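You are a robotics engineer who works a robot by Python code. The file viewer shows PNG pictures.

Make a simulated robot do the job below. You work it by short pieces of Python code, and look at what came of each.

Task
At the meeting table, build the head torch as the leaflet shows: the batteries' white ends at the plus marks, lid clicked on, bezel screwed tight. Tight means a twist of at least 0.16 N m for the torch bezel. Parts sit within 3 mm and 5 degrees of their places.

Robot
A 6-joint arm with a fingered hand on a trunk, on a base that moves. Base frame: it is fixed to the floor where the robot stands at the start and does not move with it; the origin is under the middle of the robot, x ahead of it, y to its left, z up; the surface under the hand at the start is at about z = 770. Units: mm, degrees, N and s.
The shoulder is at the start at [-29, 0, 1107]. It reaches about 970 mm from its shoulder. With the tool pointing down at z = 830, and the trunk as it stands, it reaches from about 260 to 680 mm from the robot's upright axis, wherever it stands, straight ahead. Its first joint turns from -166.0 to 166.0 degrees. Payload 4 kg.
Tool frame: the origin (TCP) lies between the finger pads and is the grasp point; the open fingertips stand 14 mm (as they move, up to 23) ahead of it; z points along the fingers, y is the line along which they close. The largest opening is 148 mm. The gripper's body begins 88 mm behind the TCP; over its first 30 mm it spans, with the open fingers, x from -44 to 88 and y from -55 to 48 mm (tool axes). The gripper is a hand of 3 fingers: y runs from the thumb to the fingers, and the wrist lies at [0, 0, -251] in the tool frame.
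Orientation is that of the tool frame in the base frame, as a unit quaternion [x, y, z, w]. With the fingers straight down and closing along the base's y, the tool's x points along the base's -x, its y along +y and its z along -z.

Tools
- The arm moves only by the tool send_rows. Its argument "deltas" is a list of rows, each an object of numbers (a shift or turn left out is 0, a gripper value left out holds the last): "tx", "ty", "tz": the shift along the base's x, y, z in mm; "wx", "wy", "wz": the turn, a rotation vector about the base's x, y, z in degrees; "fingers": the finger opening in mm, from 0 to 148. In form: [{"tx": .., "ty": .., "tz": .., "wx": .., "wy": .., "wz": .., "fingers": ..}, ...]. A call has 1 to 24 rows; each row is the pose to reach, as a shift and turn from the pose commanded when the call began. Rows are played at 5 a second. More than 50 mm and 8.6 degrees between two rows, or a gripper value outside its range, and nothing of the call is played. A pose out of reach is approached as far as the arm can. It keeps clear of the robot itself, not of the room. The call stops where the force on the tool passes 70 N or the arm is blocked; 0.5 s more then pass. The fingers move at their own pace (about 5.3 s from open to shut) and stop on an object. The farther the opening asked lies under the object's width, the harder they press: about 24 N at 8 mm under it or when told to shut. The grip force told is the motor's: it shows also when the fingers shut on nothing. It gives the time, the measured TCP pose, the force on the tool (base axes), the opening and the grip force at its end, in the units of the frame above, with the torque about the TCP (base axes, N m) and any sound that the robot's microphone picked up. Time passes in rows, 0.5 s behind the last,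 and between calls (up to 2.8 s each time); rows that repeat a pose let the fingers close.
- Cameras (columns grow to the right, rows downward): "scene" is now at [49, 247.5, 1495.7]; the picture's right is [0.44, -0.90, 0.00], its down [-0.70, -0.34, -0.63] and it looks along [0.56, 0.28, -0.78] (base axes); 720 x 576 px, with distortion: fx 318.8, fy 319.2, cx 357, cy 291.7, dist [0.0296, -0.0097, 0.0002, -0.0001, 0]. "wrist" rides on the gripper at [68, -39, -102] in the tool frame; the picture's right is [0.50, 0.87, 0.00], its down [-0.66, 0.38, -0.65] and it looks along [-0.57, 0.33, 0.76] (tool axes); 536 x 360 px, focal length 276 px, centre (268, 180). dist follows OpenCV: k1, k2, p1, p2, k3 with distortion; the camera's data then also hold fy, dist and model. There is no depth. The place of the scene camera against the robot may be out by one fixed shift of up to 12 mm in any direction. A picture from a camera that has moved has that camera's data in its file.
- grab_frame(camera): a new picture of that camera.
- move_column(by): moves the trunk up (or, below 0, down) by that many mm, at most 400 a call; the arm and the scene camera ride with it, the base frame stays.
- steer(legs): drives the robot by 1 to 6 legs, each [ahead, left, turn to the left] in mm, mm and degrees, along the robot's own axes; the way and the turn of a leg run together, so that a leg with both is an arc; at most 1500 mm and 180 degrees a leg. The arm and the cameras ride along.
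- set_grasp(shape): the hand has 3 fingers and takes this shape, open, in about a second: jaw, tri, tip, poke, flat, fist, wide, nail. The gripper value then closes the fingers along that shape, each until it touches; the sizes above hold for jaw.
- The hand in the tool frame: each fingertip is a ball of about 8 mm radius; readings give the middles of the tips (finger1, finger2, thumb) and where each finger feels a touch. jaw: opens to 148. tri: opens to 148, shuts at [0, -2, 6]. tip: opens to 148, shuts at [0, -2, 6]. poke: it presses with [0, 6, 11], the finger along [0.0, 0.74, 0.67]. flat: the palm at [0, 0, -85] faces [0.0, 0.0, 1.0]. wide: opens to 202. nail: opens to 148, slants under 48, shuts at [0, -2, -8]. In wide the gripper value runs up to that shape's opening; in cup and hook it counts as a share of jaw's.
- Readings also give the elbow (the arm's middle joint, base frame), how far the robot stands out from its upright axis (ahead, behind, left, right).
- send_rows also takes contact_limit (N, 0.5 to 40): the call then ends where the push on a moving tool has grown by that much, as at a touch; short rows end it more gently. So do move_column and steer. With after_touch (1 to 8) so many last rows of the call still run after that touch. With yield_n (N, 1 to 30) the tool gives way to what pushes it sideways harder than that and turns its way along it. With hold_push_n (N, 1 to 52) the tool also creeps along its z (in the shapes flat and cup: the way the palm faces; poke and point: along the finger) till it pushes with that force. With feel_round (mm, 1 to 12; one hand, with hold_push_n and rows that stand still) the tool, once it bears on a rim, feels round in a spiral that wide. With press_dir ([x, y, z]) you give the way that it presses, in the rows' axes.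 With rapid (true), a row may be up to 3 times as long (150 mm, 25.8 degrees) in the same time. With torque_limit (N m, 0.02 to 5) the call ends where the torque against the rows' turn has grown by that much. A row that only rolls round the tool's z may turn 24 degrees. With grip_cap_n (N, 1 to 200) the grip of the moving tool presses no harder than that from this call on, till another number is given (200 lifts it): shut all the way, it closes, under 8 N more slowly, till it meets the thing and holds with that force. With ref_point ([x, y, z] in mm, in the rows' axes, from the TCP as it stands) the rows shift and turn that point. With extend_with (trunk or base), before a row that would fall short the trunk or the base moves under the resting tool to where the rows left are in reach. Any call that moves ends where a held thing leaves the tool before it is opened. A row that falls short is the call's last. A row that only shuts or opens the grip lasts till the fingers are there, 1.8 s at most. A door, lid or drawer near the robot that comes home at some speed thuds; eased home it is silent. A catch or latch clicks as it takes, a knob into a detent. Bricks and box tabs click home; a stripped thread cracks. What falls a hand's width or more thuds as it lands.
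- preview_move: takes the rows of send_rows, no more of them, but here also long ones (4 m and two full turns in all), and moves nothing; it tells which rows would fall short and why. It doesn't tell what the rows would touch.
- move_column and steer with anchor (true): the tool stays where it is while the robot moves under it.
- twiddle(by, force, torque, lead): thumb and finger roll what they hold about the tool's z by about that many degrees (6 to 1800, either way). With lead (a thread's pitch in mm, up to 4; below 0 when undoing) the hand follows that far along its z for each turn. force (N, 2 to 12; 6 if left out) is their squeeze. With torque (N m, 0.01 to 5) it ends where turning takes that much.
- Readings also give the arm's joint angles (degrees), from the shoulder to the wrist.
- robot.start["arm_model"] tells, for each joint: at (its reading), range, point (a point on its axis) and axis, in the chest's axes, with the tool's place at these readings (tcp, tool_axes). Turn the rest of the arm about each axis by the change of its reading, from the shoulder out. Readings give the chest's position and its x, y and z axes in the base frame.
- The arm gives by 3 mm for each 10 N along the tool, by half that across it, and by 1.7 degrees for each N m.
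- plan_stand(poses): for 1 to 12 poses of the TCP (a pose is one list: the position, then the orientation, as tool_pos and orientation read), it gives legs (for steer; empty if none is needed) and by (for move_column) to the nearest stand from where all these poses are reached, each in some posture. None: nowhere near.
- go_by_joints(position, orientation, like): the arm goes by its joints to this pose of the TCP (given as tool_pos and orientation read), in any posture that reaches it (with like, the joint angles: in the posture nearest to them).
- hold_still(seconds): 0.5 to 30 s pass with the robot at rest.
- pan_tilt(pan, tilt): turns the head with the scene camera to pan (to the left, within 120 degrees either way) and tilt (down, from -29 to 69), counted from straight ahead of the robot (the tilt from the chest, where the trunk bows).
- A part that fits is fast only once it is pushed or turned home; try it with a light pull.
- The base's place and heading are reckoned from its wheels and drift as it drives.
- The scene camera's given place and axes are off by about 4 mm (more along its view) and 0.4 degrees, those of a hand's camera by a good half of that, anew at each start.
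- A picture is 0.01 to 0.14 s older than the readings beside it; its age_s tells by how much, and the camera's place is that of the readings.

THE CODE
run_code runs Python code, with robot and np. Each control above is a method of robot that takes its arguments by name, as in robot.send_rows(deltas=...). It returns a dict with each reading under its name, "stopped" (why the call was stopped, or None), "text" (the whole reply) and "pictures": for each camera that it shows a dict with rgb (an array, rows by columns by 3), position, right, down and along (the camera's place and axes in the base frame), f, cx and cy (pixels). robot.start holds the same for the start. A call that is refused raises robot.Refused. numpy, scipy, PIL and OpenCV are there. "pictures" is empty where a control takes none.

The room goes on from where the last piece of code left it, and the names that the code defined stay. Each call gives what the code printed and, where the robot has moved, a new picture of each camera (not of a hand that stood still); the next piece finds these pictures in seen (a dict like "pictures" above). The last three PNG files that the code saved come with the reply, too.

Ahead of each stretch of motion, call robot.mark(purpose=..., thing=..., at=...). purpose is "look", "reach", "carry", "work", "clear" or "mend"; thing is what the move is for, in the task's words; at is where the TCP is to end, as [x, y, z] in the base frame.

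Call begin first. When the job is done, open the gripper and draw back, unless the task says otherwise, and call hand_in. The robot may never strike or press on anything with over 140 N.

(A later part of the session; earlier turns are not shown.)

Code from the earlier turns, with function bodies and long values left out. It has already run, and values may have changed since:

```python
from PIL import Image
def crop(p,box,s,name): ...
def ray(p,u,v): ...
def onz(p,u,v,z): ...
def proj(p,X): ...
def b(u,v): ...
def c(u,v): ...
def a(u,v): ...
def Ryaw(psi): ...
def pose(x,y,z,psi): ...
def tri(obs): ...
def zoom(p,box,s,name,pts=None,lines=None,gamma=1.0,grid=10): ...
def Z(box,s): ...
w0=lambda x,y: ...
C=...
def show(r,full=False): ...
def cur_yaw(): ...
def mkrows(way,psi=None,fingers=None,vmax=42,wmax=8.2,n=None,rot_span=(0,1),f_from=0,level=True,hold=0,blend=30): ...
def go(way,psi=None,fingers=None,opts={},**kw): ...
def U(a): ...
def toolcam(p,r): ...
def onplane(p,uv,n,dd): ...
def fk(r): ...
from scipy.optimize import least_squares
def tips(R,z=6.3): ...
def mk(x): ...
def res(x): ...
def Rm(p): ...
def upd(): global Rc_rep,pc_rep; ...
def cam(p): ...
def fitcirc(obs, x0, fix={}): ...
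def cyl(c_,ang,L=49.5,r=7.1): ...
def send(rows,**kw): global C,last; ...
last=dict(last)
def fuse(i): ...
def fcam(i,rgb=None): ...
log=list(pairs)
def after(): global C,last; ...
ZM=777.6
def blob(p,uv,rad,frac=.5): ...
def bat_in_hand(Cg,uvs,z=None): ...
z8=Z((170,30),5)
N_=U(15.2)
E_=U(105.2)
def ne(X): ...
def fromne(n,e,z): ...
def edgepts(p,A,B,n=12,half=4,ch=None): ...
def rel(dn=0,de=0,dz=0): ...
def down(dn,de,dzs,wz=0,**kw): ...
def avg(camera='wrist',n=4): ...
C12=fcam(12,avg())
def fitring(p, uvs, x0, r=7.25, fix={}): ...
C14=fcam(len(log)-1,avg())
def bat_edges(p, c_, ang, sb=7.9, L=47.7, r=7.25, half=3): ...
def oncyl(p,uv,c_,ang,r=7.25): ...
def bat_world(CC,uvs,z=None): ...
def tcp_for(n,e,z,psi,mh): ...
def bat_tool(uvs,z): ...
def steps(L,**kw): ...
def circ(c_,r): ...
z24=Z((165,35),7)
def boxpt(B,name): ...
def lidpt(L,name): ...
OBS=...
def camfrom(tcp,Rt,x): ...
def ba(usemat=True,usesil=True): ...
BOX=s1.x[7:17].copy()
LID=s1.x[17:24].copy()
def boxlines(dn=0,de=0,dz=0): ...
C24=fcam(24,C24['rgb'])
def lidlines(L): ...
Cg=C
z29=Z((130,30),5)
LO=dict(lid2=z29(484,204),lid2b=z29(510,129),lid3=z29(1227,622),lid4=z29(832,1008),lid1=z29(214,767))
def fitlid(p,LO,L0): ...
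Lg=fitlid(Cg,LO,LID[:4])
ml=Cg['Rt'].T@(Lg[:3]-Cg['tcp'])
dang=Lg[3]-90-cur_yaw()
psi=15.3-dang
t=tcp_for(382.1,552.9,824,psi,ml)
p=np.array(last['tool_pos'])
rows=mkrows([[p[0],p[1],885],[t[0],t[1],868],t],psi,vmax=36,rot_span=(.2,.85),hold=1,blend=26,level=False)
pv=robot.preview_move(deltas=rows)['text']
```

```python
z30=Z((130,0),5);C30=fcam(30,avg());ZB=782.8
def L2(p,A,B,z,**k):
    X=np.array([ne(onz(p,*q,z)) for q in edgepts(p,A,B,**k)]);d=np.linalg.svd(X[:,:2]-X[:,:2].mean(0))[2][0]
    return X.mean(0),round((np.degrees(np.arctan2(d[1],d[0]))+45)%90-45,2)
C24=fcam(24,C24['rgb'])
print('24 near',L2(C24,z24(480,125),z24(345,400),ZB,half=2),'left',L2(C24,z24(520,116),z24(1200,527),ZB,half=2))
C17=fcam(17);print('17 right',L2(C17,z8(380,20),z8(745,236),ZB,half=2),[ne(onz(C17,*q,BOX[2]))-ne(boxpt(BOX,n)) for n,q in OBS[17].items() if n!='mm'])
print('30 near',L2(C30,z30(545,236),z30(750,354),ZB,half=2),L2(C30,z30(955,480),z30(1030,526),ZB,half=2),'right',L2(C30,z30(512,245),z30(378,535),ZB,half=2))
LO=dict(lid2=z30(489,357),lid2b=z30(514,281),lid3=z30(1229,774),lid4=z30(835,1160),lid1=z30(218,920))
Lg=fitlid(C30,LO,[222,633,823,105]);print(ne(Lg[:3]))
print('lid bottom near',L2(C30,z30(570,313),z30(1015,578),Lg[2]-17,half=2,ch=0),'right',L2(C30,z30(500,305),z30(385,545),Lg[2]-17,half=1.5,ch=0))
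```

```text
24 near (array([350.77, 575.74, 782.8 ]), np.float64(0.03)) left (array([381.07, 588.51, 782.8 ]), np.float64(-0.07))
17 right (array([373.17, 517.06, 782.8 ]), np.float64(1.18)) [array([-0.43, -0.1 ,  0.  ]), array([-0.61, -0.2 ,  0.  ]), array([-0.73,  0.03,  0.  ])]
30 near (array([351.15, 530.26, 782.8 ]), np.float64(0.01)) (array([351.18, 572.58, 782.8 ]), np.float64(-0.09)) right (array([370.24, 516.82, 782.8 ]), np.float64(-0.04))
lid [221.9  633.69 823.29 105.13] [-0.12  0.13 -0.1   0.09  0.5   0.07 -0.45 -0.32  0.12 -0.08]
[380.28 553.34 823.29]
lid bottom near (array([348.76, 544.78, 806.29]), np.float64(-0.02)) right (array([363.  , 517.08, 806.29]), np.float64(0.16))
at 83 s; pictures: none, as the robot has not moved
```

```python
def flange(p):
    o=[]
    for A,B in [((351,521),(351,540)),((351,567),(351,573)),((354,517),(372,517))]:
        a_,b_=proj(p,[fromne(*A,ZB),fromne(*B,ZB)]);o.append(L2(p,a_,b_,ZB,half=3,ch=2))
    print(o);return (o[0][0][0]+o[1][0][0])/2+31.4,o[2][0][1]+35.75
ml=C30['Rt'].T@(fromne(380.15,553.15,806.3)-C30['tcp'])
h=2.2*N_-.4*E_
send([dict(tx=h[0]*f,ty=h[1]*f,tz=-5.5*g) for f,g in((.6,.3),(1,.7),(1,1))])
print('box',flange(C),'lid',ne(C['tcp']+C['Rt']@ml))
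zoom(C,(130,0,410,250),5,'a.png',grid=20,gamma=.6)
```

```text
pos [226.4, 633.2, 816.8] ypr [15.4  -0.34 -0.05] F [-0.7, -1.2, 0.0] T [-0.01, 0.01, 0.01] w 68.9 gf 13.3 stop None
    fingertips: [[38.3, 20.9, 6.3], [-37.3, 20.5, 4.9], [-0.3, -40.6, 6.1]]
    touch: [[32.1, 20.8, 6.0], [-32.3, 21.0, 5.2], [0.4, -35.7, 5.7]]
    joint angles: [-43.2, 35.6, 0.0, 111.9, -13.7, 26.6, -34.9]
    joints allow a turn about the tool's z of: [200.0, -130.0]
    fused [225.79 633.17 816.4 ] [15.42 -0.32 -0.03] cam [225.72 633.22 815.69] fk [226.12 633.5  817.25] # 31
[(array([351.88, 530.32, 782.8 ]), np.float64(0.02)), (array([351.88, 570.1 , 782.8 ]), np.float64(-0.95)), (array([362.83, 516.42, 782.8 ]), np.float64(-0.31))]
box (np.float64(383.2787497134085), np.float64(552.168549391002)) lid [384.11 552.48 800.39]
at 84 s; pictures: scene, wrist, a.png
```

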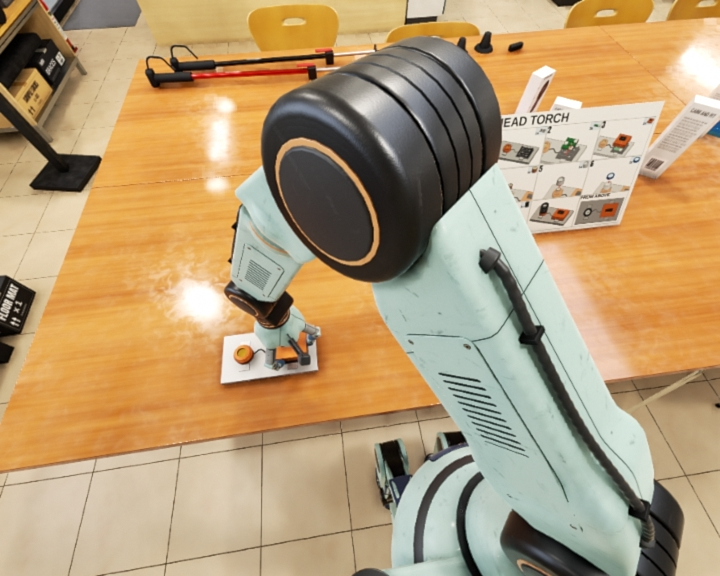

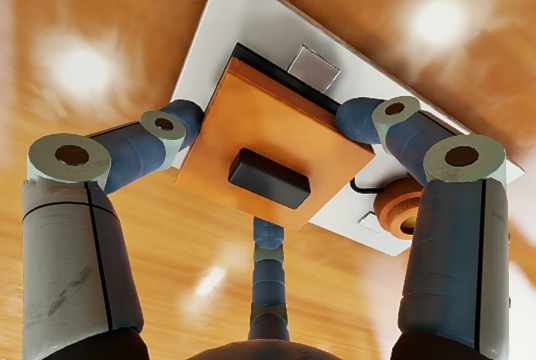

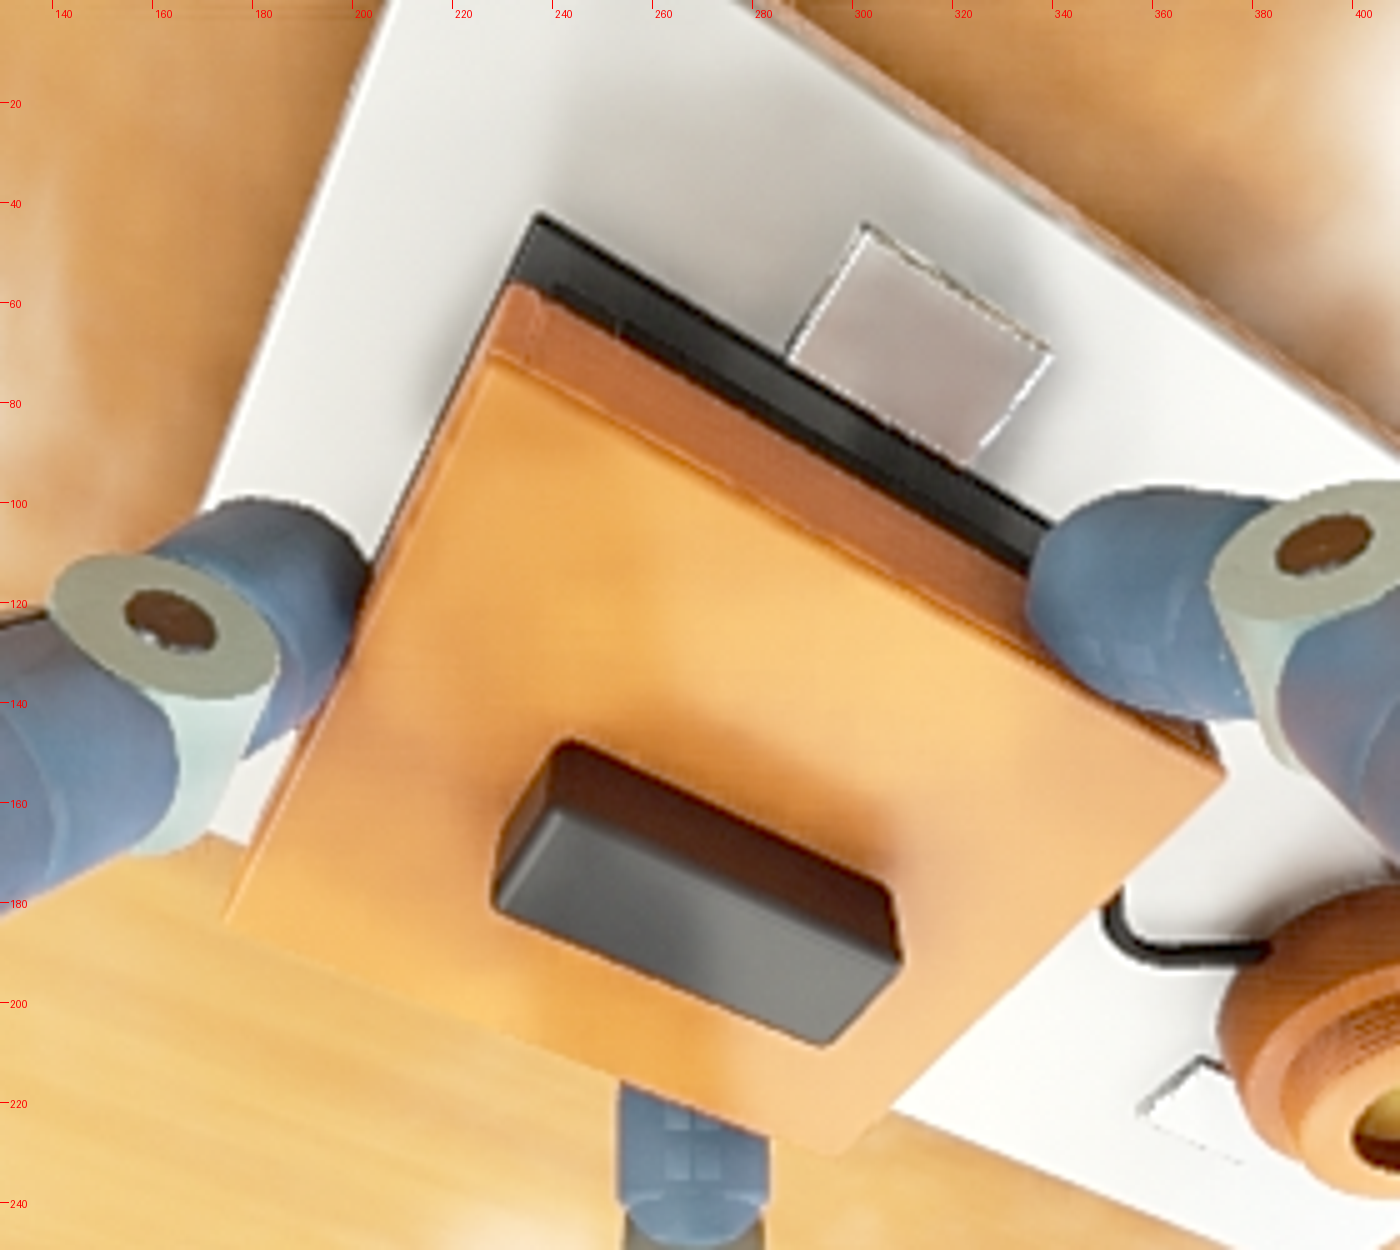

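```python
down(-.4,-.1,[1,2,3.5,5,7,9,11,12.5,14,15,16],contact_limit=5)
print('box',flange(C),'lid',ne(C['tcp']+C['Rt']@ml))
zoom(C,(130,0,410,250),5,'a.png',grid=20,gamma=.6)
```

```text
pos [224.9, 633.6, 813.4] ypr [15.4  -0.36  0.07] F [0.3, -0.4, 2.7] T [-0.03, 0.04, 0.04] w 68.9 gf 13.9 stop stopped in row 6: the force on the tool changed by as much as was asked; the commanded pose now lies on the row's line, as far along as the tool got
    fingertips: [[38.3, 20.9, 6.3], [-37.8, 20.6, 5.7], [-0.3, -40.6, 6.1]]
    touch: [[31.8, 22.1, 6.1], [-31.6, 21.0, 5.5], [0.3, -35.9, 4.8]]
    joint angles: [-43.3, 35.9, 0.0, 111.8, -13.7, 26.5, -34.9]
    joints allow a turn about the tool's z of: [200.0, -130.0]
    stopped in row 6: the force on the tool changed by as much as was asked; the commanded pose now lies on the row's line, as far along as the tool got
    fused [224.85 633.4  814.1 ] [15.36 -0.34  0.  ] cam [225.48 632.87 813.97] fk [225.08 633.96 815.28] # 32
[(array([351.53, 530.34, 782.8 ]), np.float64(-0.11)), (array([351.58, 570.06, 782.8 ]), np.float64(0.38)), (array([362.81, 516.67, 782.8 ]), np.float64(-0.07))]
box (np.float64(382.9558298060489), np.float64(552.4155986956589)) lid [383.26 552.96 798.1 ]
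at 85 s; pictures: scene, wrist, a.png
```

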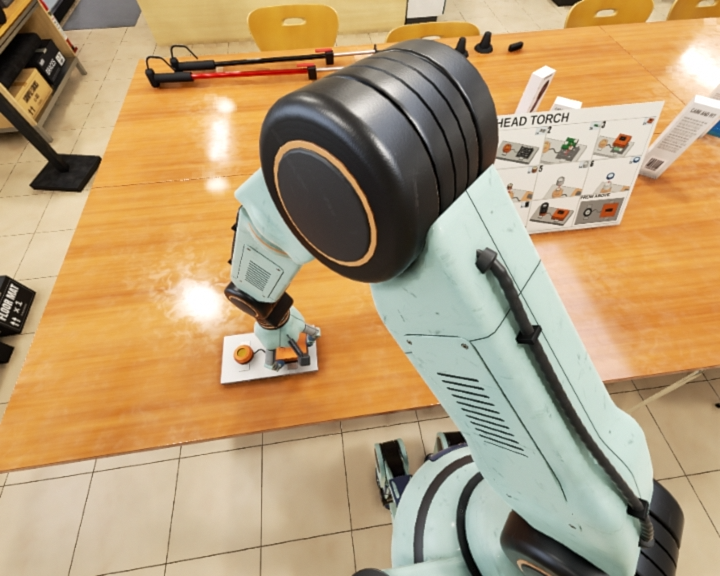

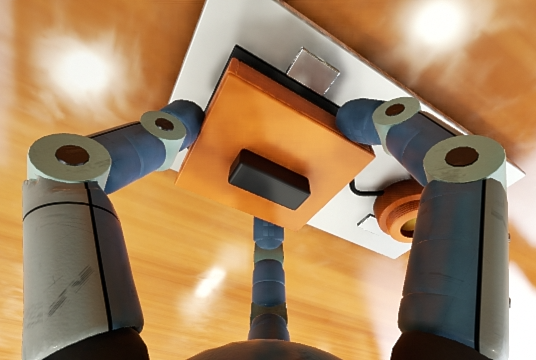

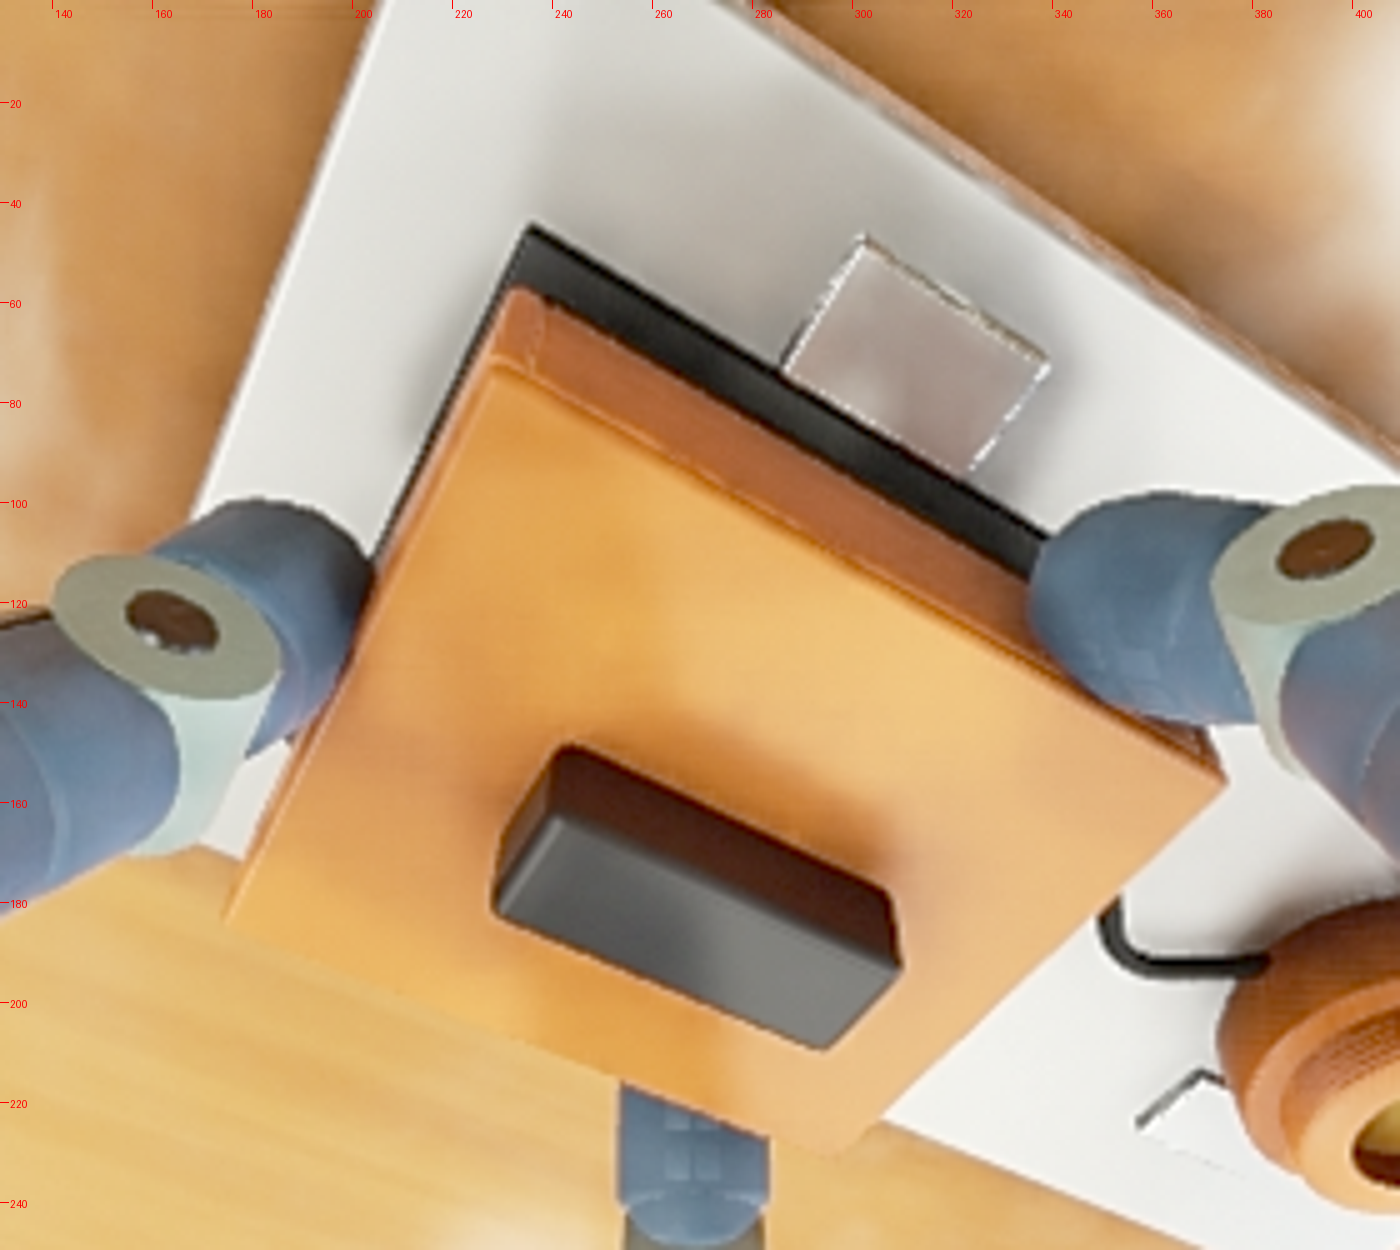

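```python
down(-.8,-.7,[-1,-1,0,1,2.5,4,6,8,10,11.5,13,14],contact_limit=5)
print('box',flange(C),'lid',ne(C['tcp']+C['Rt']@ml))
zoom(C,(130,0,410,250),5,'a.png',grid=20,gamma=.6)
```

```text
pos [225.7, 631.1, 804.0] ypr [15.29 -0.34 -0.05] F [-0.1, -0.6, 2.0] T [-0.01, -0.01, 0.02] w 68.5 gf 14.0 stop stopped in row 12: the force on the tool changed by as much as was asked; the commanded pose now lies on the row's line, as far along as the tool got
    fingertips: [[36.9, 22.5, 6.8], [-37.1, 22.1, 6.0], [-0.2, -40.6, 5.3]]
    touch: [[32.0, 22.0, 5.8], [-32.5, 21.7, 6.3], [0.1, -35.8, 5.5]]
    joint angles: [-43.1, 37.2, 0.0, 111.9, -14.4, 25.1, -34.1]
    joints allow a turn about the tool's z of: [200.0, -140.0]
    stopped in row 12: the force on the tool changed by as much as was asked; the commanded pose now lies on the row's line, as far along as the tool got
    fused [224.8  631.76 803.89] [15.34 -0.36 -0.01] cam [224.97 632.   804.39] fk [224.77 632.38 804.31] # 33
[(array([351.74, 530.34, 782.8 ]), np.float64(0.03)), (array([351.85, 570.13, 782.8 ]), np.float64(-3.67)), (array([362.82, 516.19, 782.8 ]), np.float64(1.19))]
box (np.float64(383.1958601090658), np.float64(551.9425824168196)) lid [382.79 551.39 787.88]
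at 89 s; pictures: scene, wrist, a.png
```

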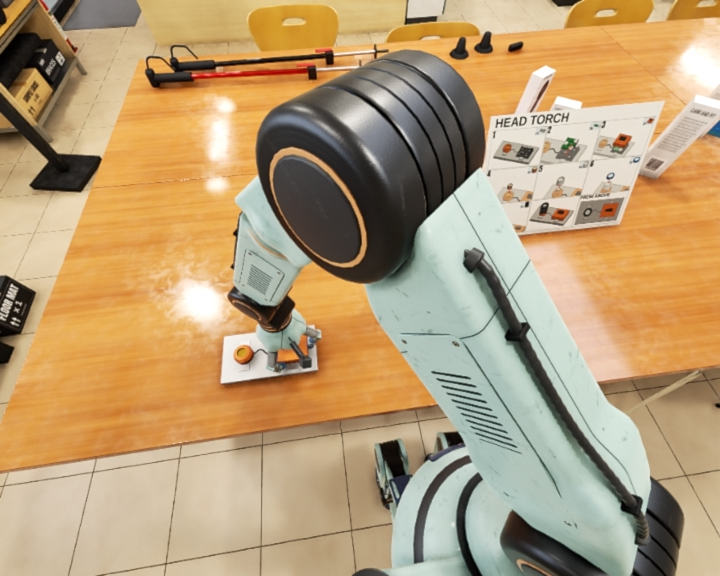

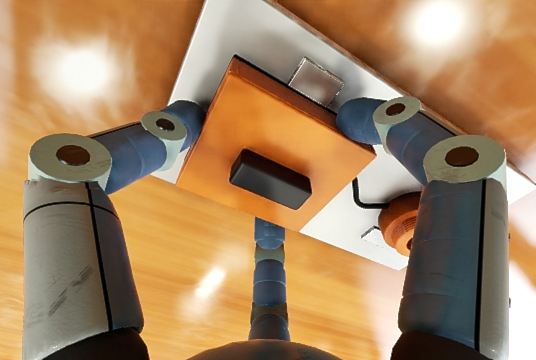

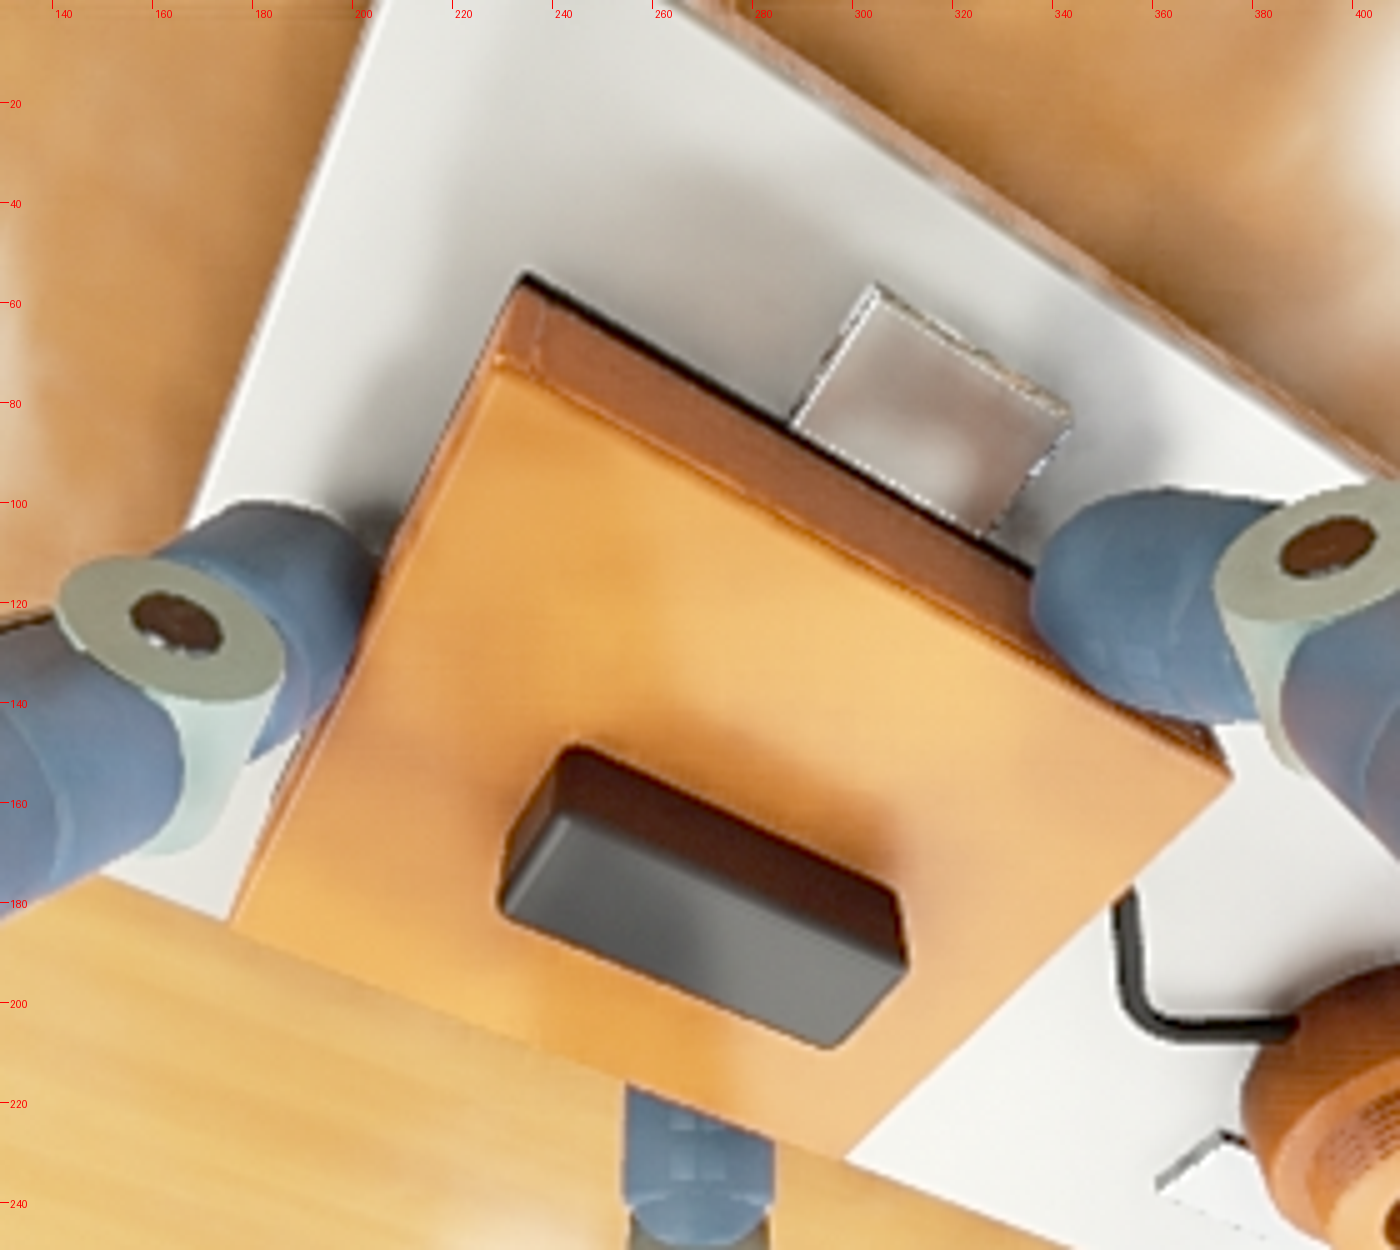

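```python
robot.mark(purpose='work',thing='click the battery lid on',at=[225,632,802])
send([dict(tz=0,fingers=58)]*8,hold_push_n=16,grip_cap_n=22)
print('lid',ne(C['tcp']+C['Rt']@ml))
zoom(C,(130,0,410,250),5,'a.png',grid=20,gamma=.6)
```

```text
pos [224.4, 632.3, 801.7] ypr [15.4  -0.61  0.26] F [2.5, -0.6, 15.7] T [0.0, 0.0, 0.02] w 68.1 gf 22.4 stop None
    mean force: [2.07, -0.89, 14.78]
    fingertips: [[37.3, 22.5, 5.0], [-37.0, 20.6, 5.0], [0.1, -40.1, 6.5]]
    touch: [[32.0, 22.0, 4.9], [-31.5, 22.3, 5.1], [0.2, -35.0, 5.2]]
    joint angles: [-43.1, 37.5, 0.0, 111.9, -14.8, 24.6, -33.8]
    joints allow a turn about the tool's z of: [200.0, -140.0]
    heard: snap
    fused [224.46 632.   801.08] [15.41 -0.59  0.18] cam [223.96 631.85 800.8 ] fk [225.27 632.32 801.62] # 34
lid [382.59 551.76 785.08]
at 91 s; pictures: scene, wrist, a.png
```

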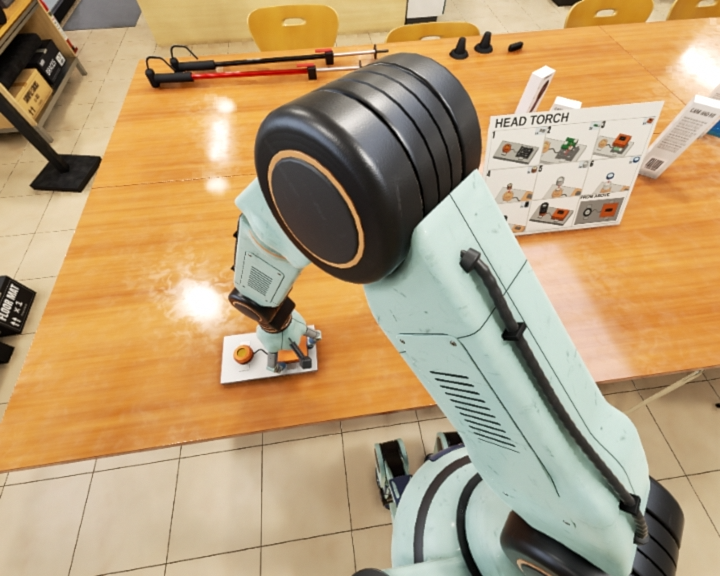

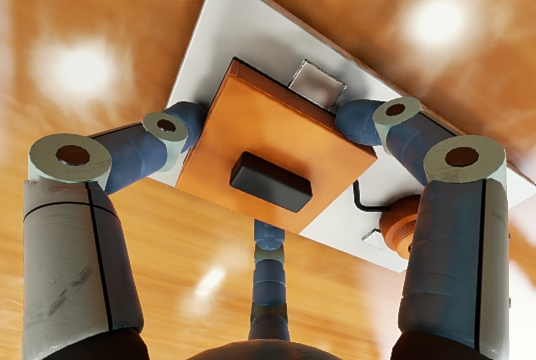

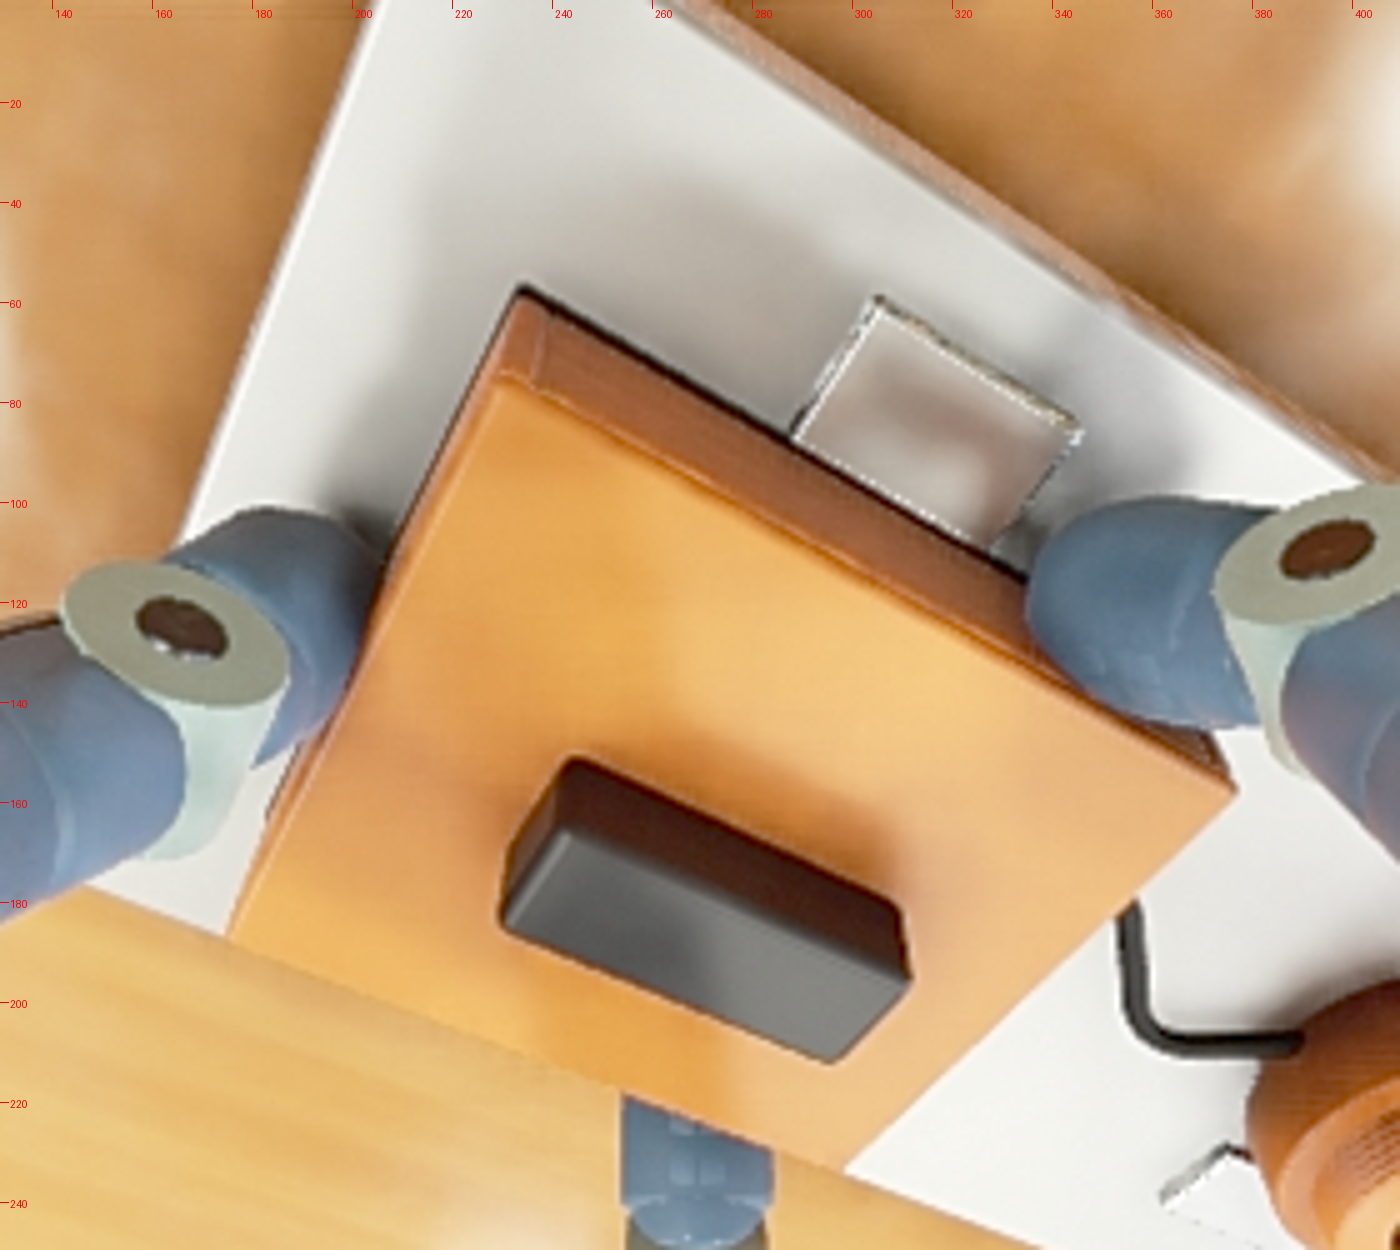

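```python
robot.mark(purpose='work',thing='light pull on the battery lid',at=[225,632,804])
send([dict(tz=z) for z in (2.5,4.5,6,7,7,7)])
zoom(C,(130,0,410,250),5,'a.png',grid=20,gamma=.6)
```

```text
pos [223.4, 632.0, 801.7] ypr [15.4  -0.45 -0.06] F [2.8, 0.5, -1.9] T [0.04, -0.01, 0.02] w 68.2 gf 22.2 stop None
    mean force: [3.47, 0.46, -1.86]
    fingertips: [[35.7, 21.0, 5.2], [-37.0, 20.6, 5.0], [0.1, -40.1, 6.5]]
    touch: [[31.8, 22.1, 4.2], [-31.8, 21.0, 5.3], [0.2, -34.5, 4.0]]
    joint angles: [-43.2, 37.3, 0.0, 112.0, -14.7, 24.8, -33.8]
    joints allow a turn about the tool's z of: [200.0, -140.0]
    fused [223.5  631.49 802.06] [15.38 -0.46 -0.07] cam [223.52 631.65 802.14] fk [224.09 631.52 802.92] # 35
at 92 s; pictures: scene, wrist, a.png
```

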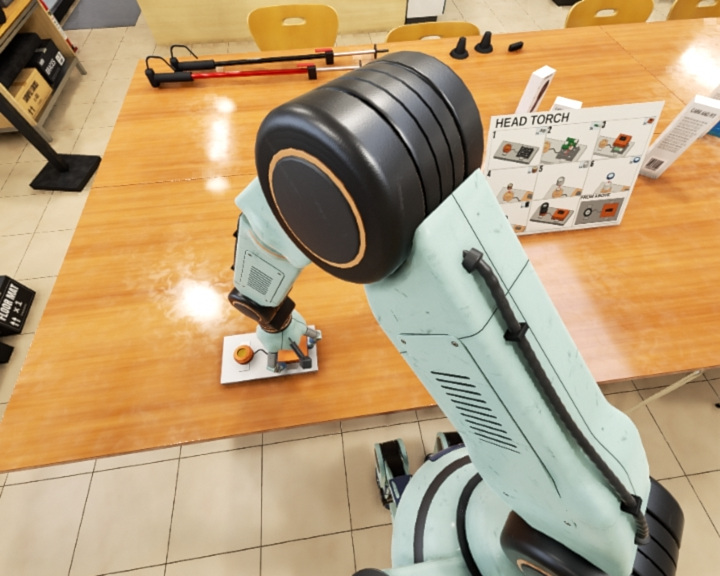

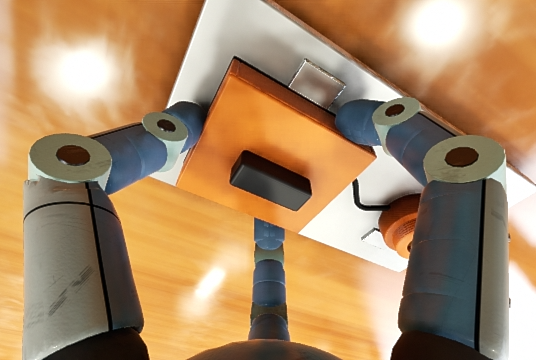

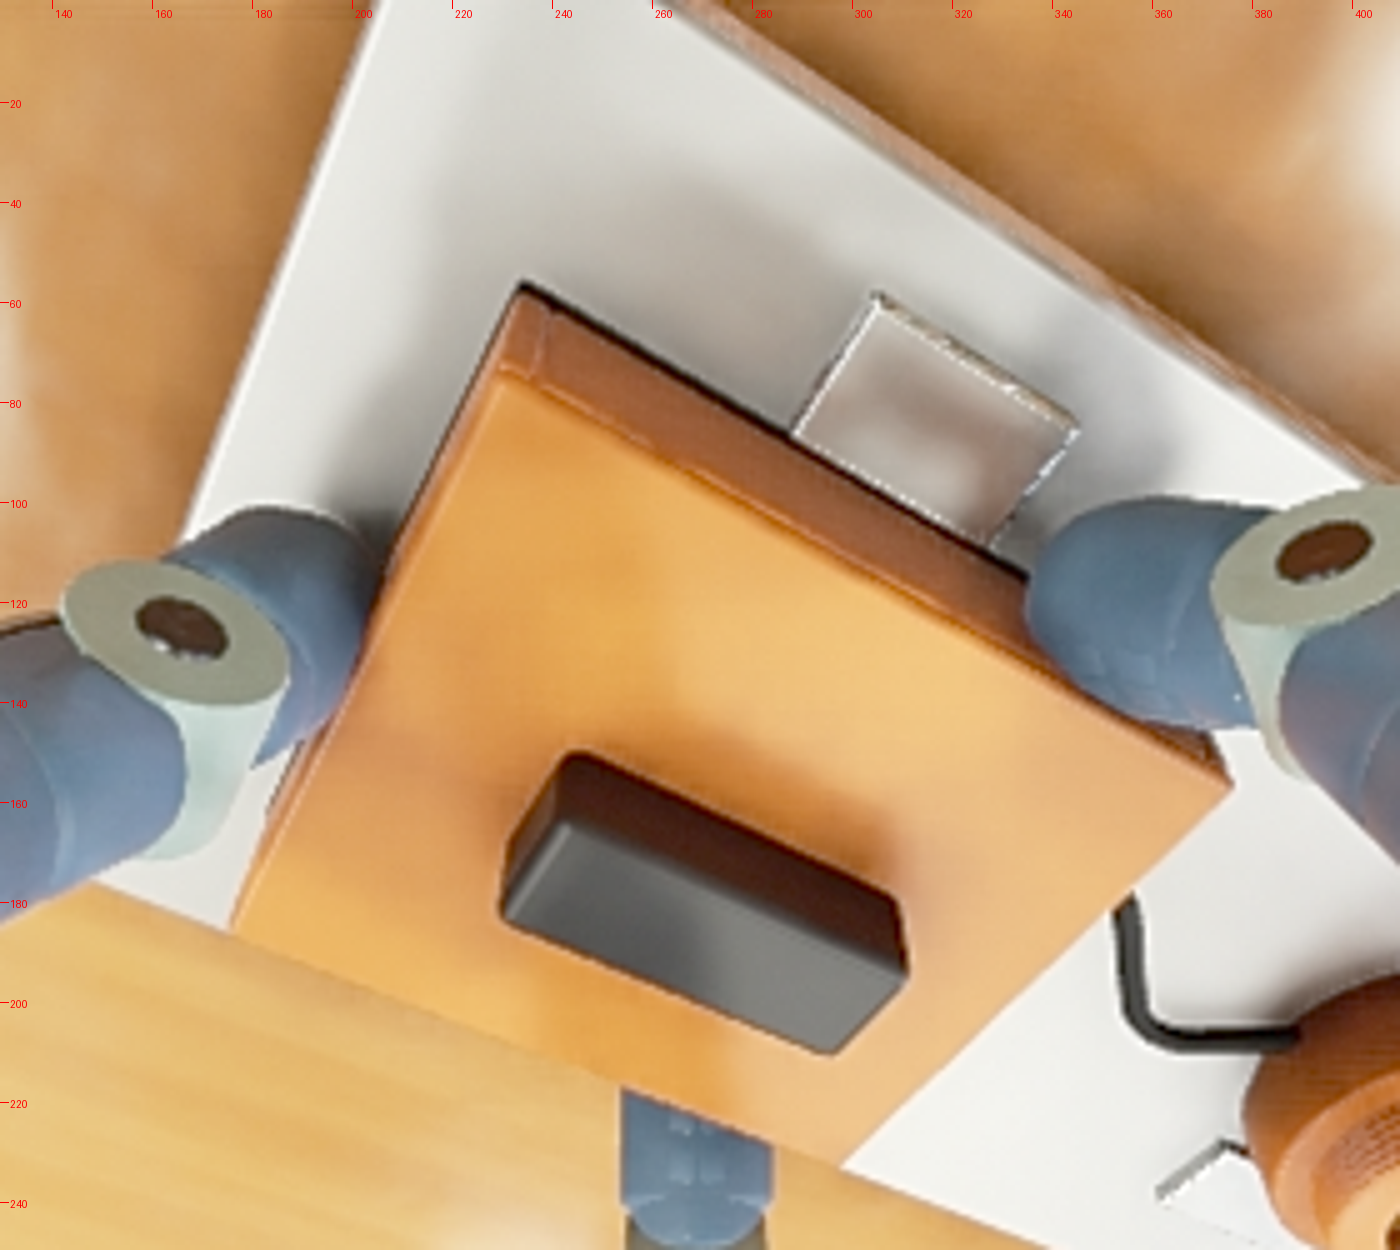

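```python
def tile(items,name,s=8,gamma=.8):
    ims=[]
    for p,box in items:
        zoom(p,box,s,'_t.png',gamma=gamma);ims.append(Image.open('_t.png').copy())
    W=sum(i.width for i in ims);H=max(i.height for i in ims);o=Image.new('RGB',(W,H));x=0
    for i in ims:o.paste(i,(x,0));x+=i.width
    import os;os.remove('_t.png');o.save(name)
C12=fcam(12,C12['rgb']);C14=fcam(14,C14['rgb']);C30=fcam(30,C30['rgb'])
tile([(C12,(180,220,250,290)),(C14,(188,180,258,250))],'a.png',10)
tile([(C30,(360,170,430,240)),(fcam(23),(205,240,275,310))],'b.png',10)
tile([(fcam(22),(205,245,265,305)),(fcam(21),(215,215,275,275)),(fcam(16),(315,0,375,60))],'c.png',8)
```

```text
at 92 s; pictures: a.png, b.png, c.png
```

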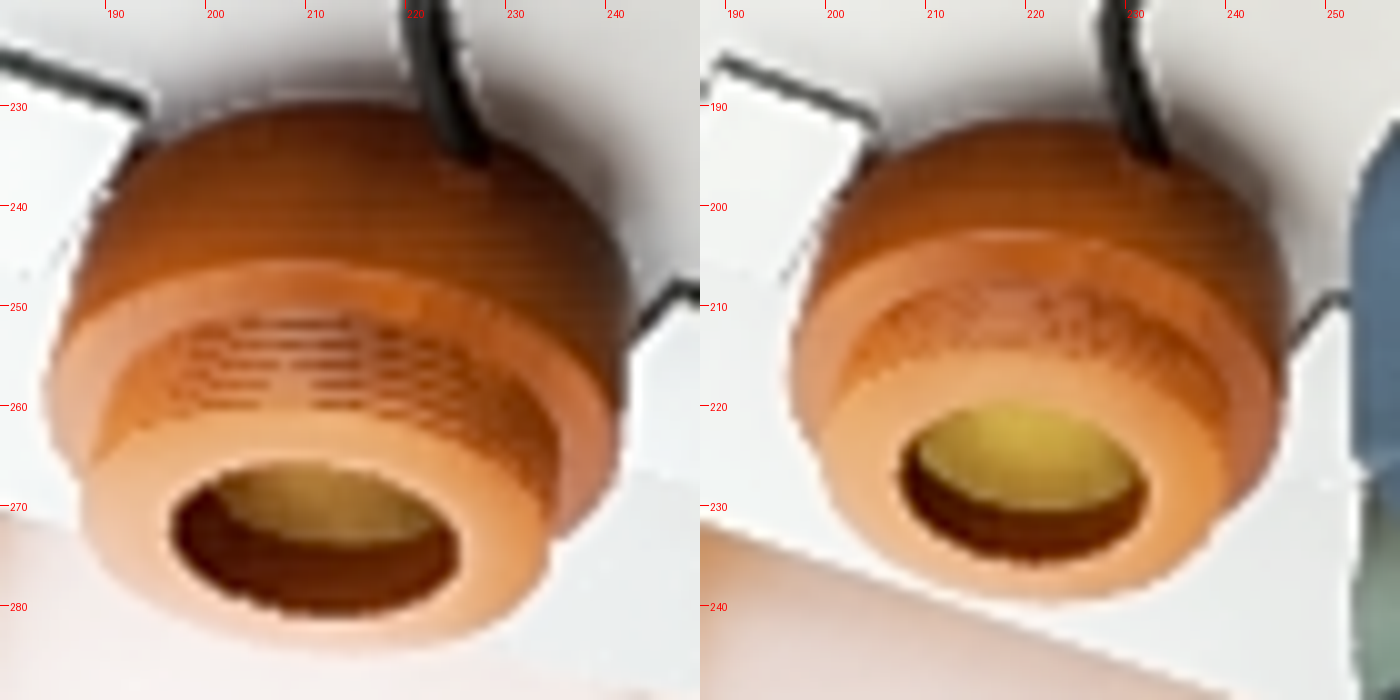

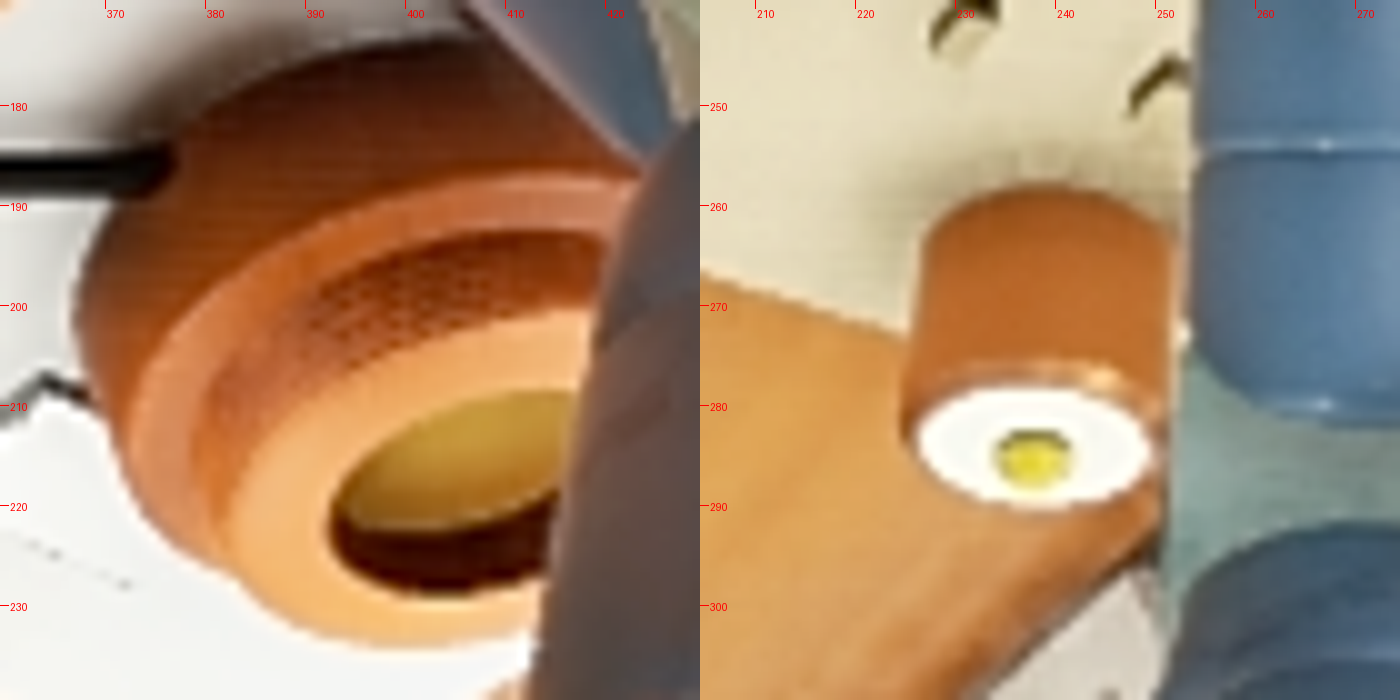

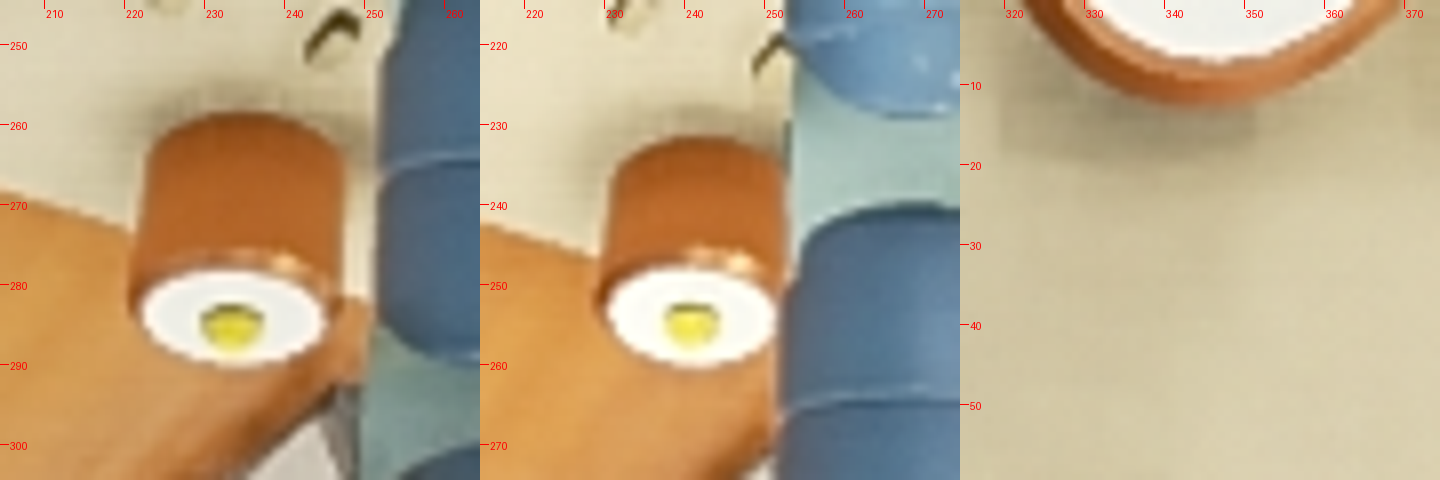

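```python
def fitstack(rings,xy0,init,fix={},tie=[]):
    # rings: name -> list of (cam, uvs); init: name->(z,r); fix: (name,0|1)->value
    names=list(rings)
    def f(x):
        o=[]
        for k,n in enumerate(names):
            z,r=x[2+2*k:4+2*k]
            for p,uvs in rings[n]:
                for uv in uvs:
                    X=onz(p,*uv,z);dv=X[:2]-x[:2];t=np.arctan2(dv[1],dv[0])
                    q=proj(p,[[x[0]+r*np.cos(tt),x[1]+r*np.sin(tt),z] for tt in(t,t+.01)]);tg=q[1]-q[0];tg/=np.linalg.norm(tg)
                    dd=np.array(uv)-q[0];o.append(tg[0]*dd[1]-tg[1]*dd[0])
        ix=lambda n,j:2+2*names.index(n)+j
        return np.r_[o,[(x[ix(*k)]-v)*30 for k,v in fix.items()],[(x[ix(*a_)]-x[ix(*b_)])*30 for a_,b_ in tie]]
    s=least_squares(f,np.r_[xy0,np.ravel([init[n] for n in names])])
    out={n:s.x[2+2*k:4+2*k] for k,n in enumerate(names)}
    print('xy',s.x[:2],'ne',ne(np.r_[s.x[:2],0])[:2],out,'rms',np.sqrt(np.mean(s.fun**2)).round(2));return s.x[:2],out
def PP(box,s,L,off=0): f=Z(box,s);return [f(x-off,y) for x,y in L]
A12=lambda L:(C12,PP((180,220),10,L));A14=lambda L:(C14,PP((188,180),10,L,700));A30=lambda L:(C30,PP((360,170),10,L))
HR=dict(hole=[A12([(169,523),(215,472),(300,460),(400,485),(461,550),(420,602),(335,619),(230,595)]),A14([(897,470),(935,418),(1010,400),(1100,422),(1150,490),(1115,545),(1035,566),(940,540)]),A30([(329,520),(365,455),(450,405),(550,390),(360,577),(440,598),(520,585)])],
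floor=[A12([(215,490),(280,532),(370,546),(430,535)]),A14([(920,460),(970,500),(1040,512),(1115,493)]),A30([(350,522),(420,533),(500,515),(555,490)])],
neck=[A12([(80,510),(130,438),(280,406),(450,440),(550,555),(500,628),(340,657),(150,607)]),A14([(818,465),(880,378),(1010,347),(1160,390),(1225,490),(1170,572),(1040,603),(890,563)]),A30([(228,530),(290,420),(430,335),(570,308),(290,620),(410,649),(515,638)])],
sh=[A12([(46,385),(130,297),(300,259),(500,305),(620,430),(590,515)]),A14([(789,355),(860,270),(1010,230),(1190,280),(1283,405),(1255,488)]),A30([(128,440),(200,305),(350,210),(540,170),(170,545)])],
base=[A12([(180,130),(330,98),(540,175),(615,255)]),A14([(900,148),(1030,118),(1220,190),(1272,260)]),A30([(75,290),(230,105),(350,52),(450,35)])])
hxy,HD=fitstack(HR,[196,735],dict(hole=(805,10),floor=(800,10),neck=(805,17),sh=(797,21),base=(ZB,21)),tie=[(('hole',0),('neck',0)),(('hole',1),('floor',1)),(('sh',1),('base',1))])
C21=fcam(21);C22=fcam(22);C23=fcam(23);C16=fcam(16)
LR=dict(white=[(C23,PP((205,240),10,[(917,437),(1030,386),(1152,455),(1040,510),(955,485),(1120,405)],700)),(C22,PP((205,245),8,[(141,312),(230,269),(327,322),(238,367)])),(C21,PP((215,215),8,[(607,312),(690,267),(777,322),(695,367)],480)),(C16,PP((315,0),8,[(1085,3),(1140,43),(1215,60),(1290,43),(1350,3)],960))],
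base=[(C23,PP((205,240),10,[(930,228),(980,194),(1045,183),(1120,198),(1168,240)],700)),(C22,PP((205,245),8,[(152,145),(195,119),(245,111),(305,124),(340,160)])),(C21,PP((215,215),8,[(615,175),(655,143),(700,135),(750,147),(780,180)],480))])
lxy,LD=fitstack(LR,[568,240],dict(white=(792,8),base=(ZM,10)),fix={('base',0):ZM+.3})
```

```text
xy [196.31 734.59] ne [382.05 657.42] {'hole': array([806.39,  10.22]), 'floor': array([800.83,  10.22]), 'neck': array([806.39,  16.35]), 'sh': array([798.07,  20.5 ]), 'base': array([785.28,  20.49])} rms 0.49
xy [563.72 241.4 ] ne [607.29  85.15] {'white': array([793.4 ,   8.77]), 'base': array([777.9 ,   9.36])} rms 0.43
at 92 s; pictures: none, as the robot has not moved
```

```python
robot.mark(purpose='clear',thing='battery lid',at=[223,631,835])
send([dict(tz=-.5,fingers=84),dict(tz=-.5),dict(tz=6),dict(tz=18),dict(tz=33)])
robot.mark(purpose='reach',thing='LED',at=[563.7,241.4,795])
p=np.array(last['tool_pos'])
rows=mkrows([[p[0]+25,p[1]-28,868],[563.7,241.4,868],[563.7,241.4,824]],15.3,40,vmax=40,f_from=.1,hold=1,level=False);print(len(rows))
pv=robot.preview_move(deltas=rows)['text'];print(pv)
if pv.startswith('every'): send(rows)
C=fcam(len(log)-1,avg());CL=C
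zoom(C,(230,85,310,165),12,'a.png')
```

```text
pos [224.8, 632.2, 835.6] ypr [15.4  -0.34 -0.05] F [-0.1, -0.7, 0.1] T [-0.01, -0.03, -0.02] w 84.3 gf 0.0 stop None
    fingertips: [[43.9, 25.9, 6.4], [-43.7, 24.4, 6.0], [-0.1, -50.4, 5.8]]
    joint angles: [-43.6, 33.0, 0.0, 112.5, -12.9, 28.6, -35.5]
    joints allow a turn about the tool's z of: [210.0, -130.0]
    fused [223.84 631.55 835.64] [15.34 -0.4  -0.03] cam [223.88 631.97 835.76] fk [223.85 631.33 836.31] # 36
18
every row is in reach
fingertips at the last pose, as now bent (base frame): [[515.0, 254.0, 818.0], [600.0, 278.0, 819.0], [577.0, 194.0, 819.0]]
pos [564.8, 241.2, 824.9] ypr [15.4  -0.36  0.07] F [-0.9, 0.0, -0.9] T [0.02, -0.03, 0.02] w 39.7 gf 0.1 stop None
    fingertips: [[24.2, 14.0, 5.2], [-23.4, 13.9, 5.3], [-0.1, -27.8, 6.1]]
    joint angles: [14.8, 44.2, 0.0, 85.2, 3.4, 42.1, -107.2]
    joints allow a turn about the tool's z of: [280.0, -60.0]
    fused [564.32 240.43 823.97] [15.4  -0.32  0.05] cam [563.89 240.69 823.43] fk [564.53 240.15 824.61] # 37
at 99 s; pictures: scene, wrist, a.png
```

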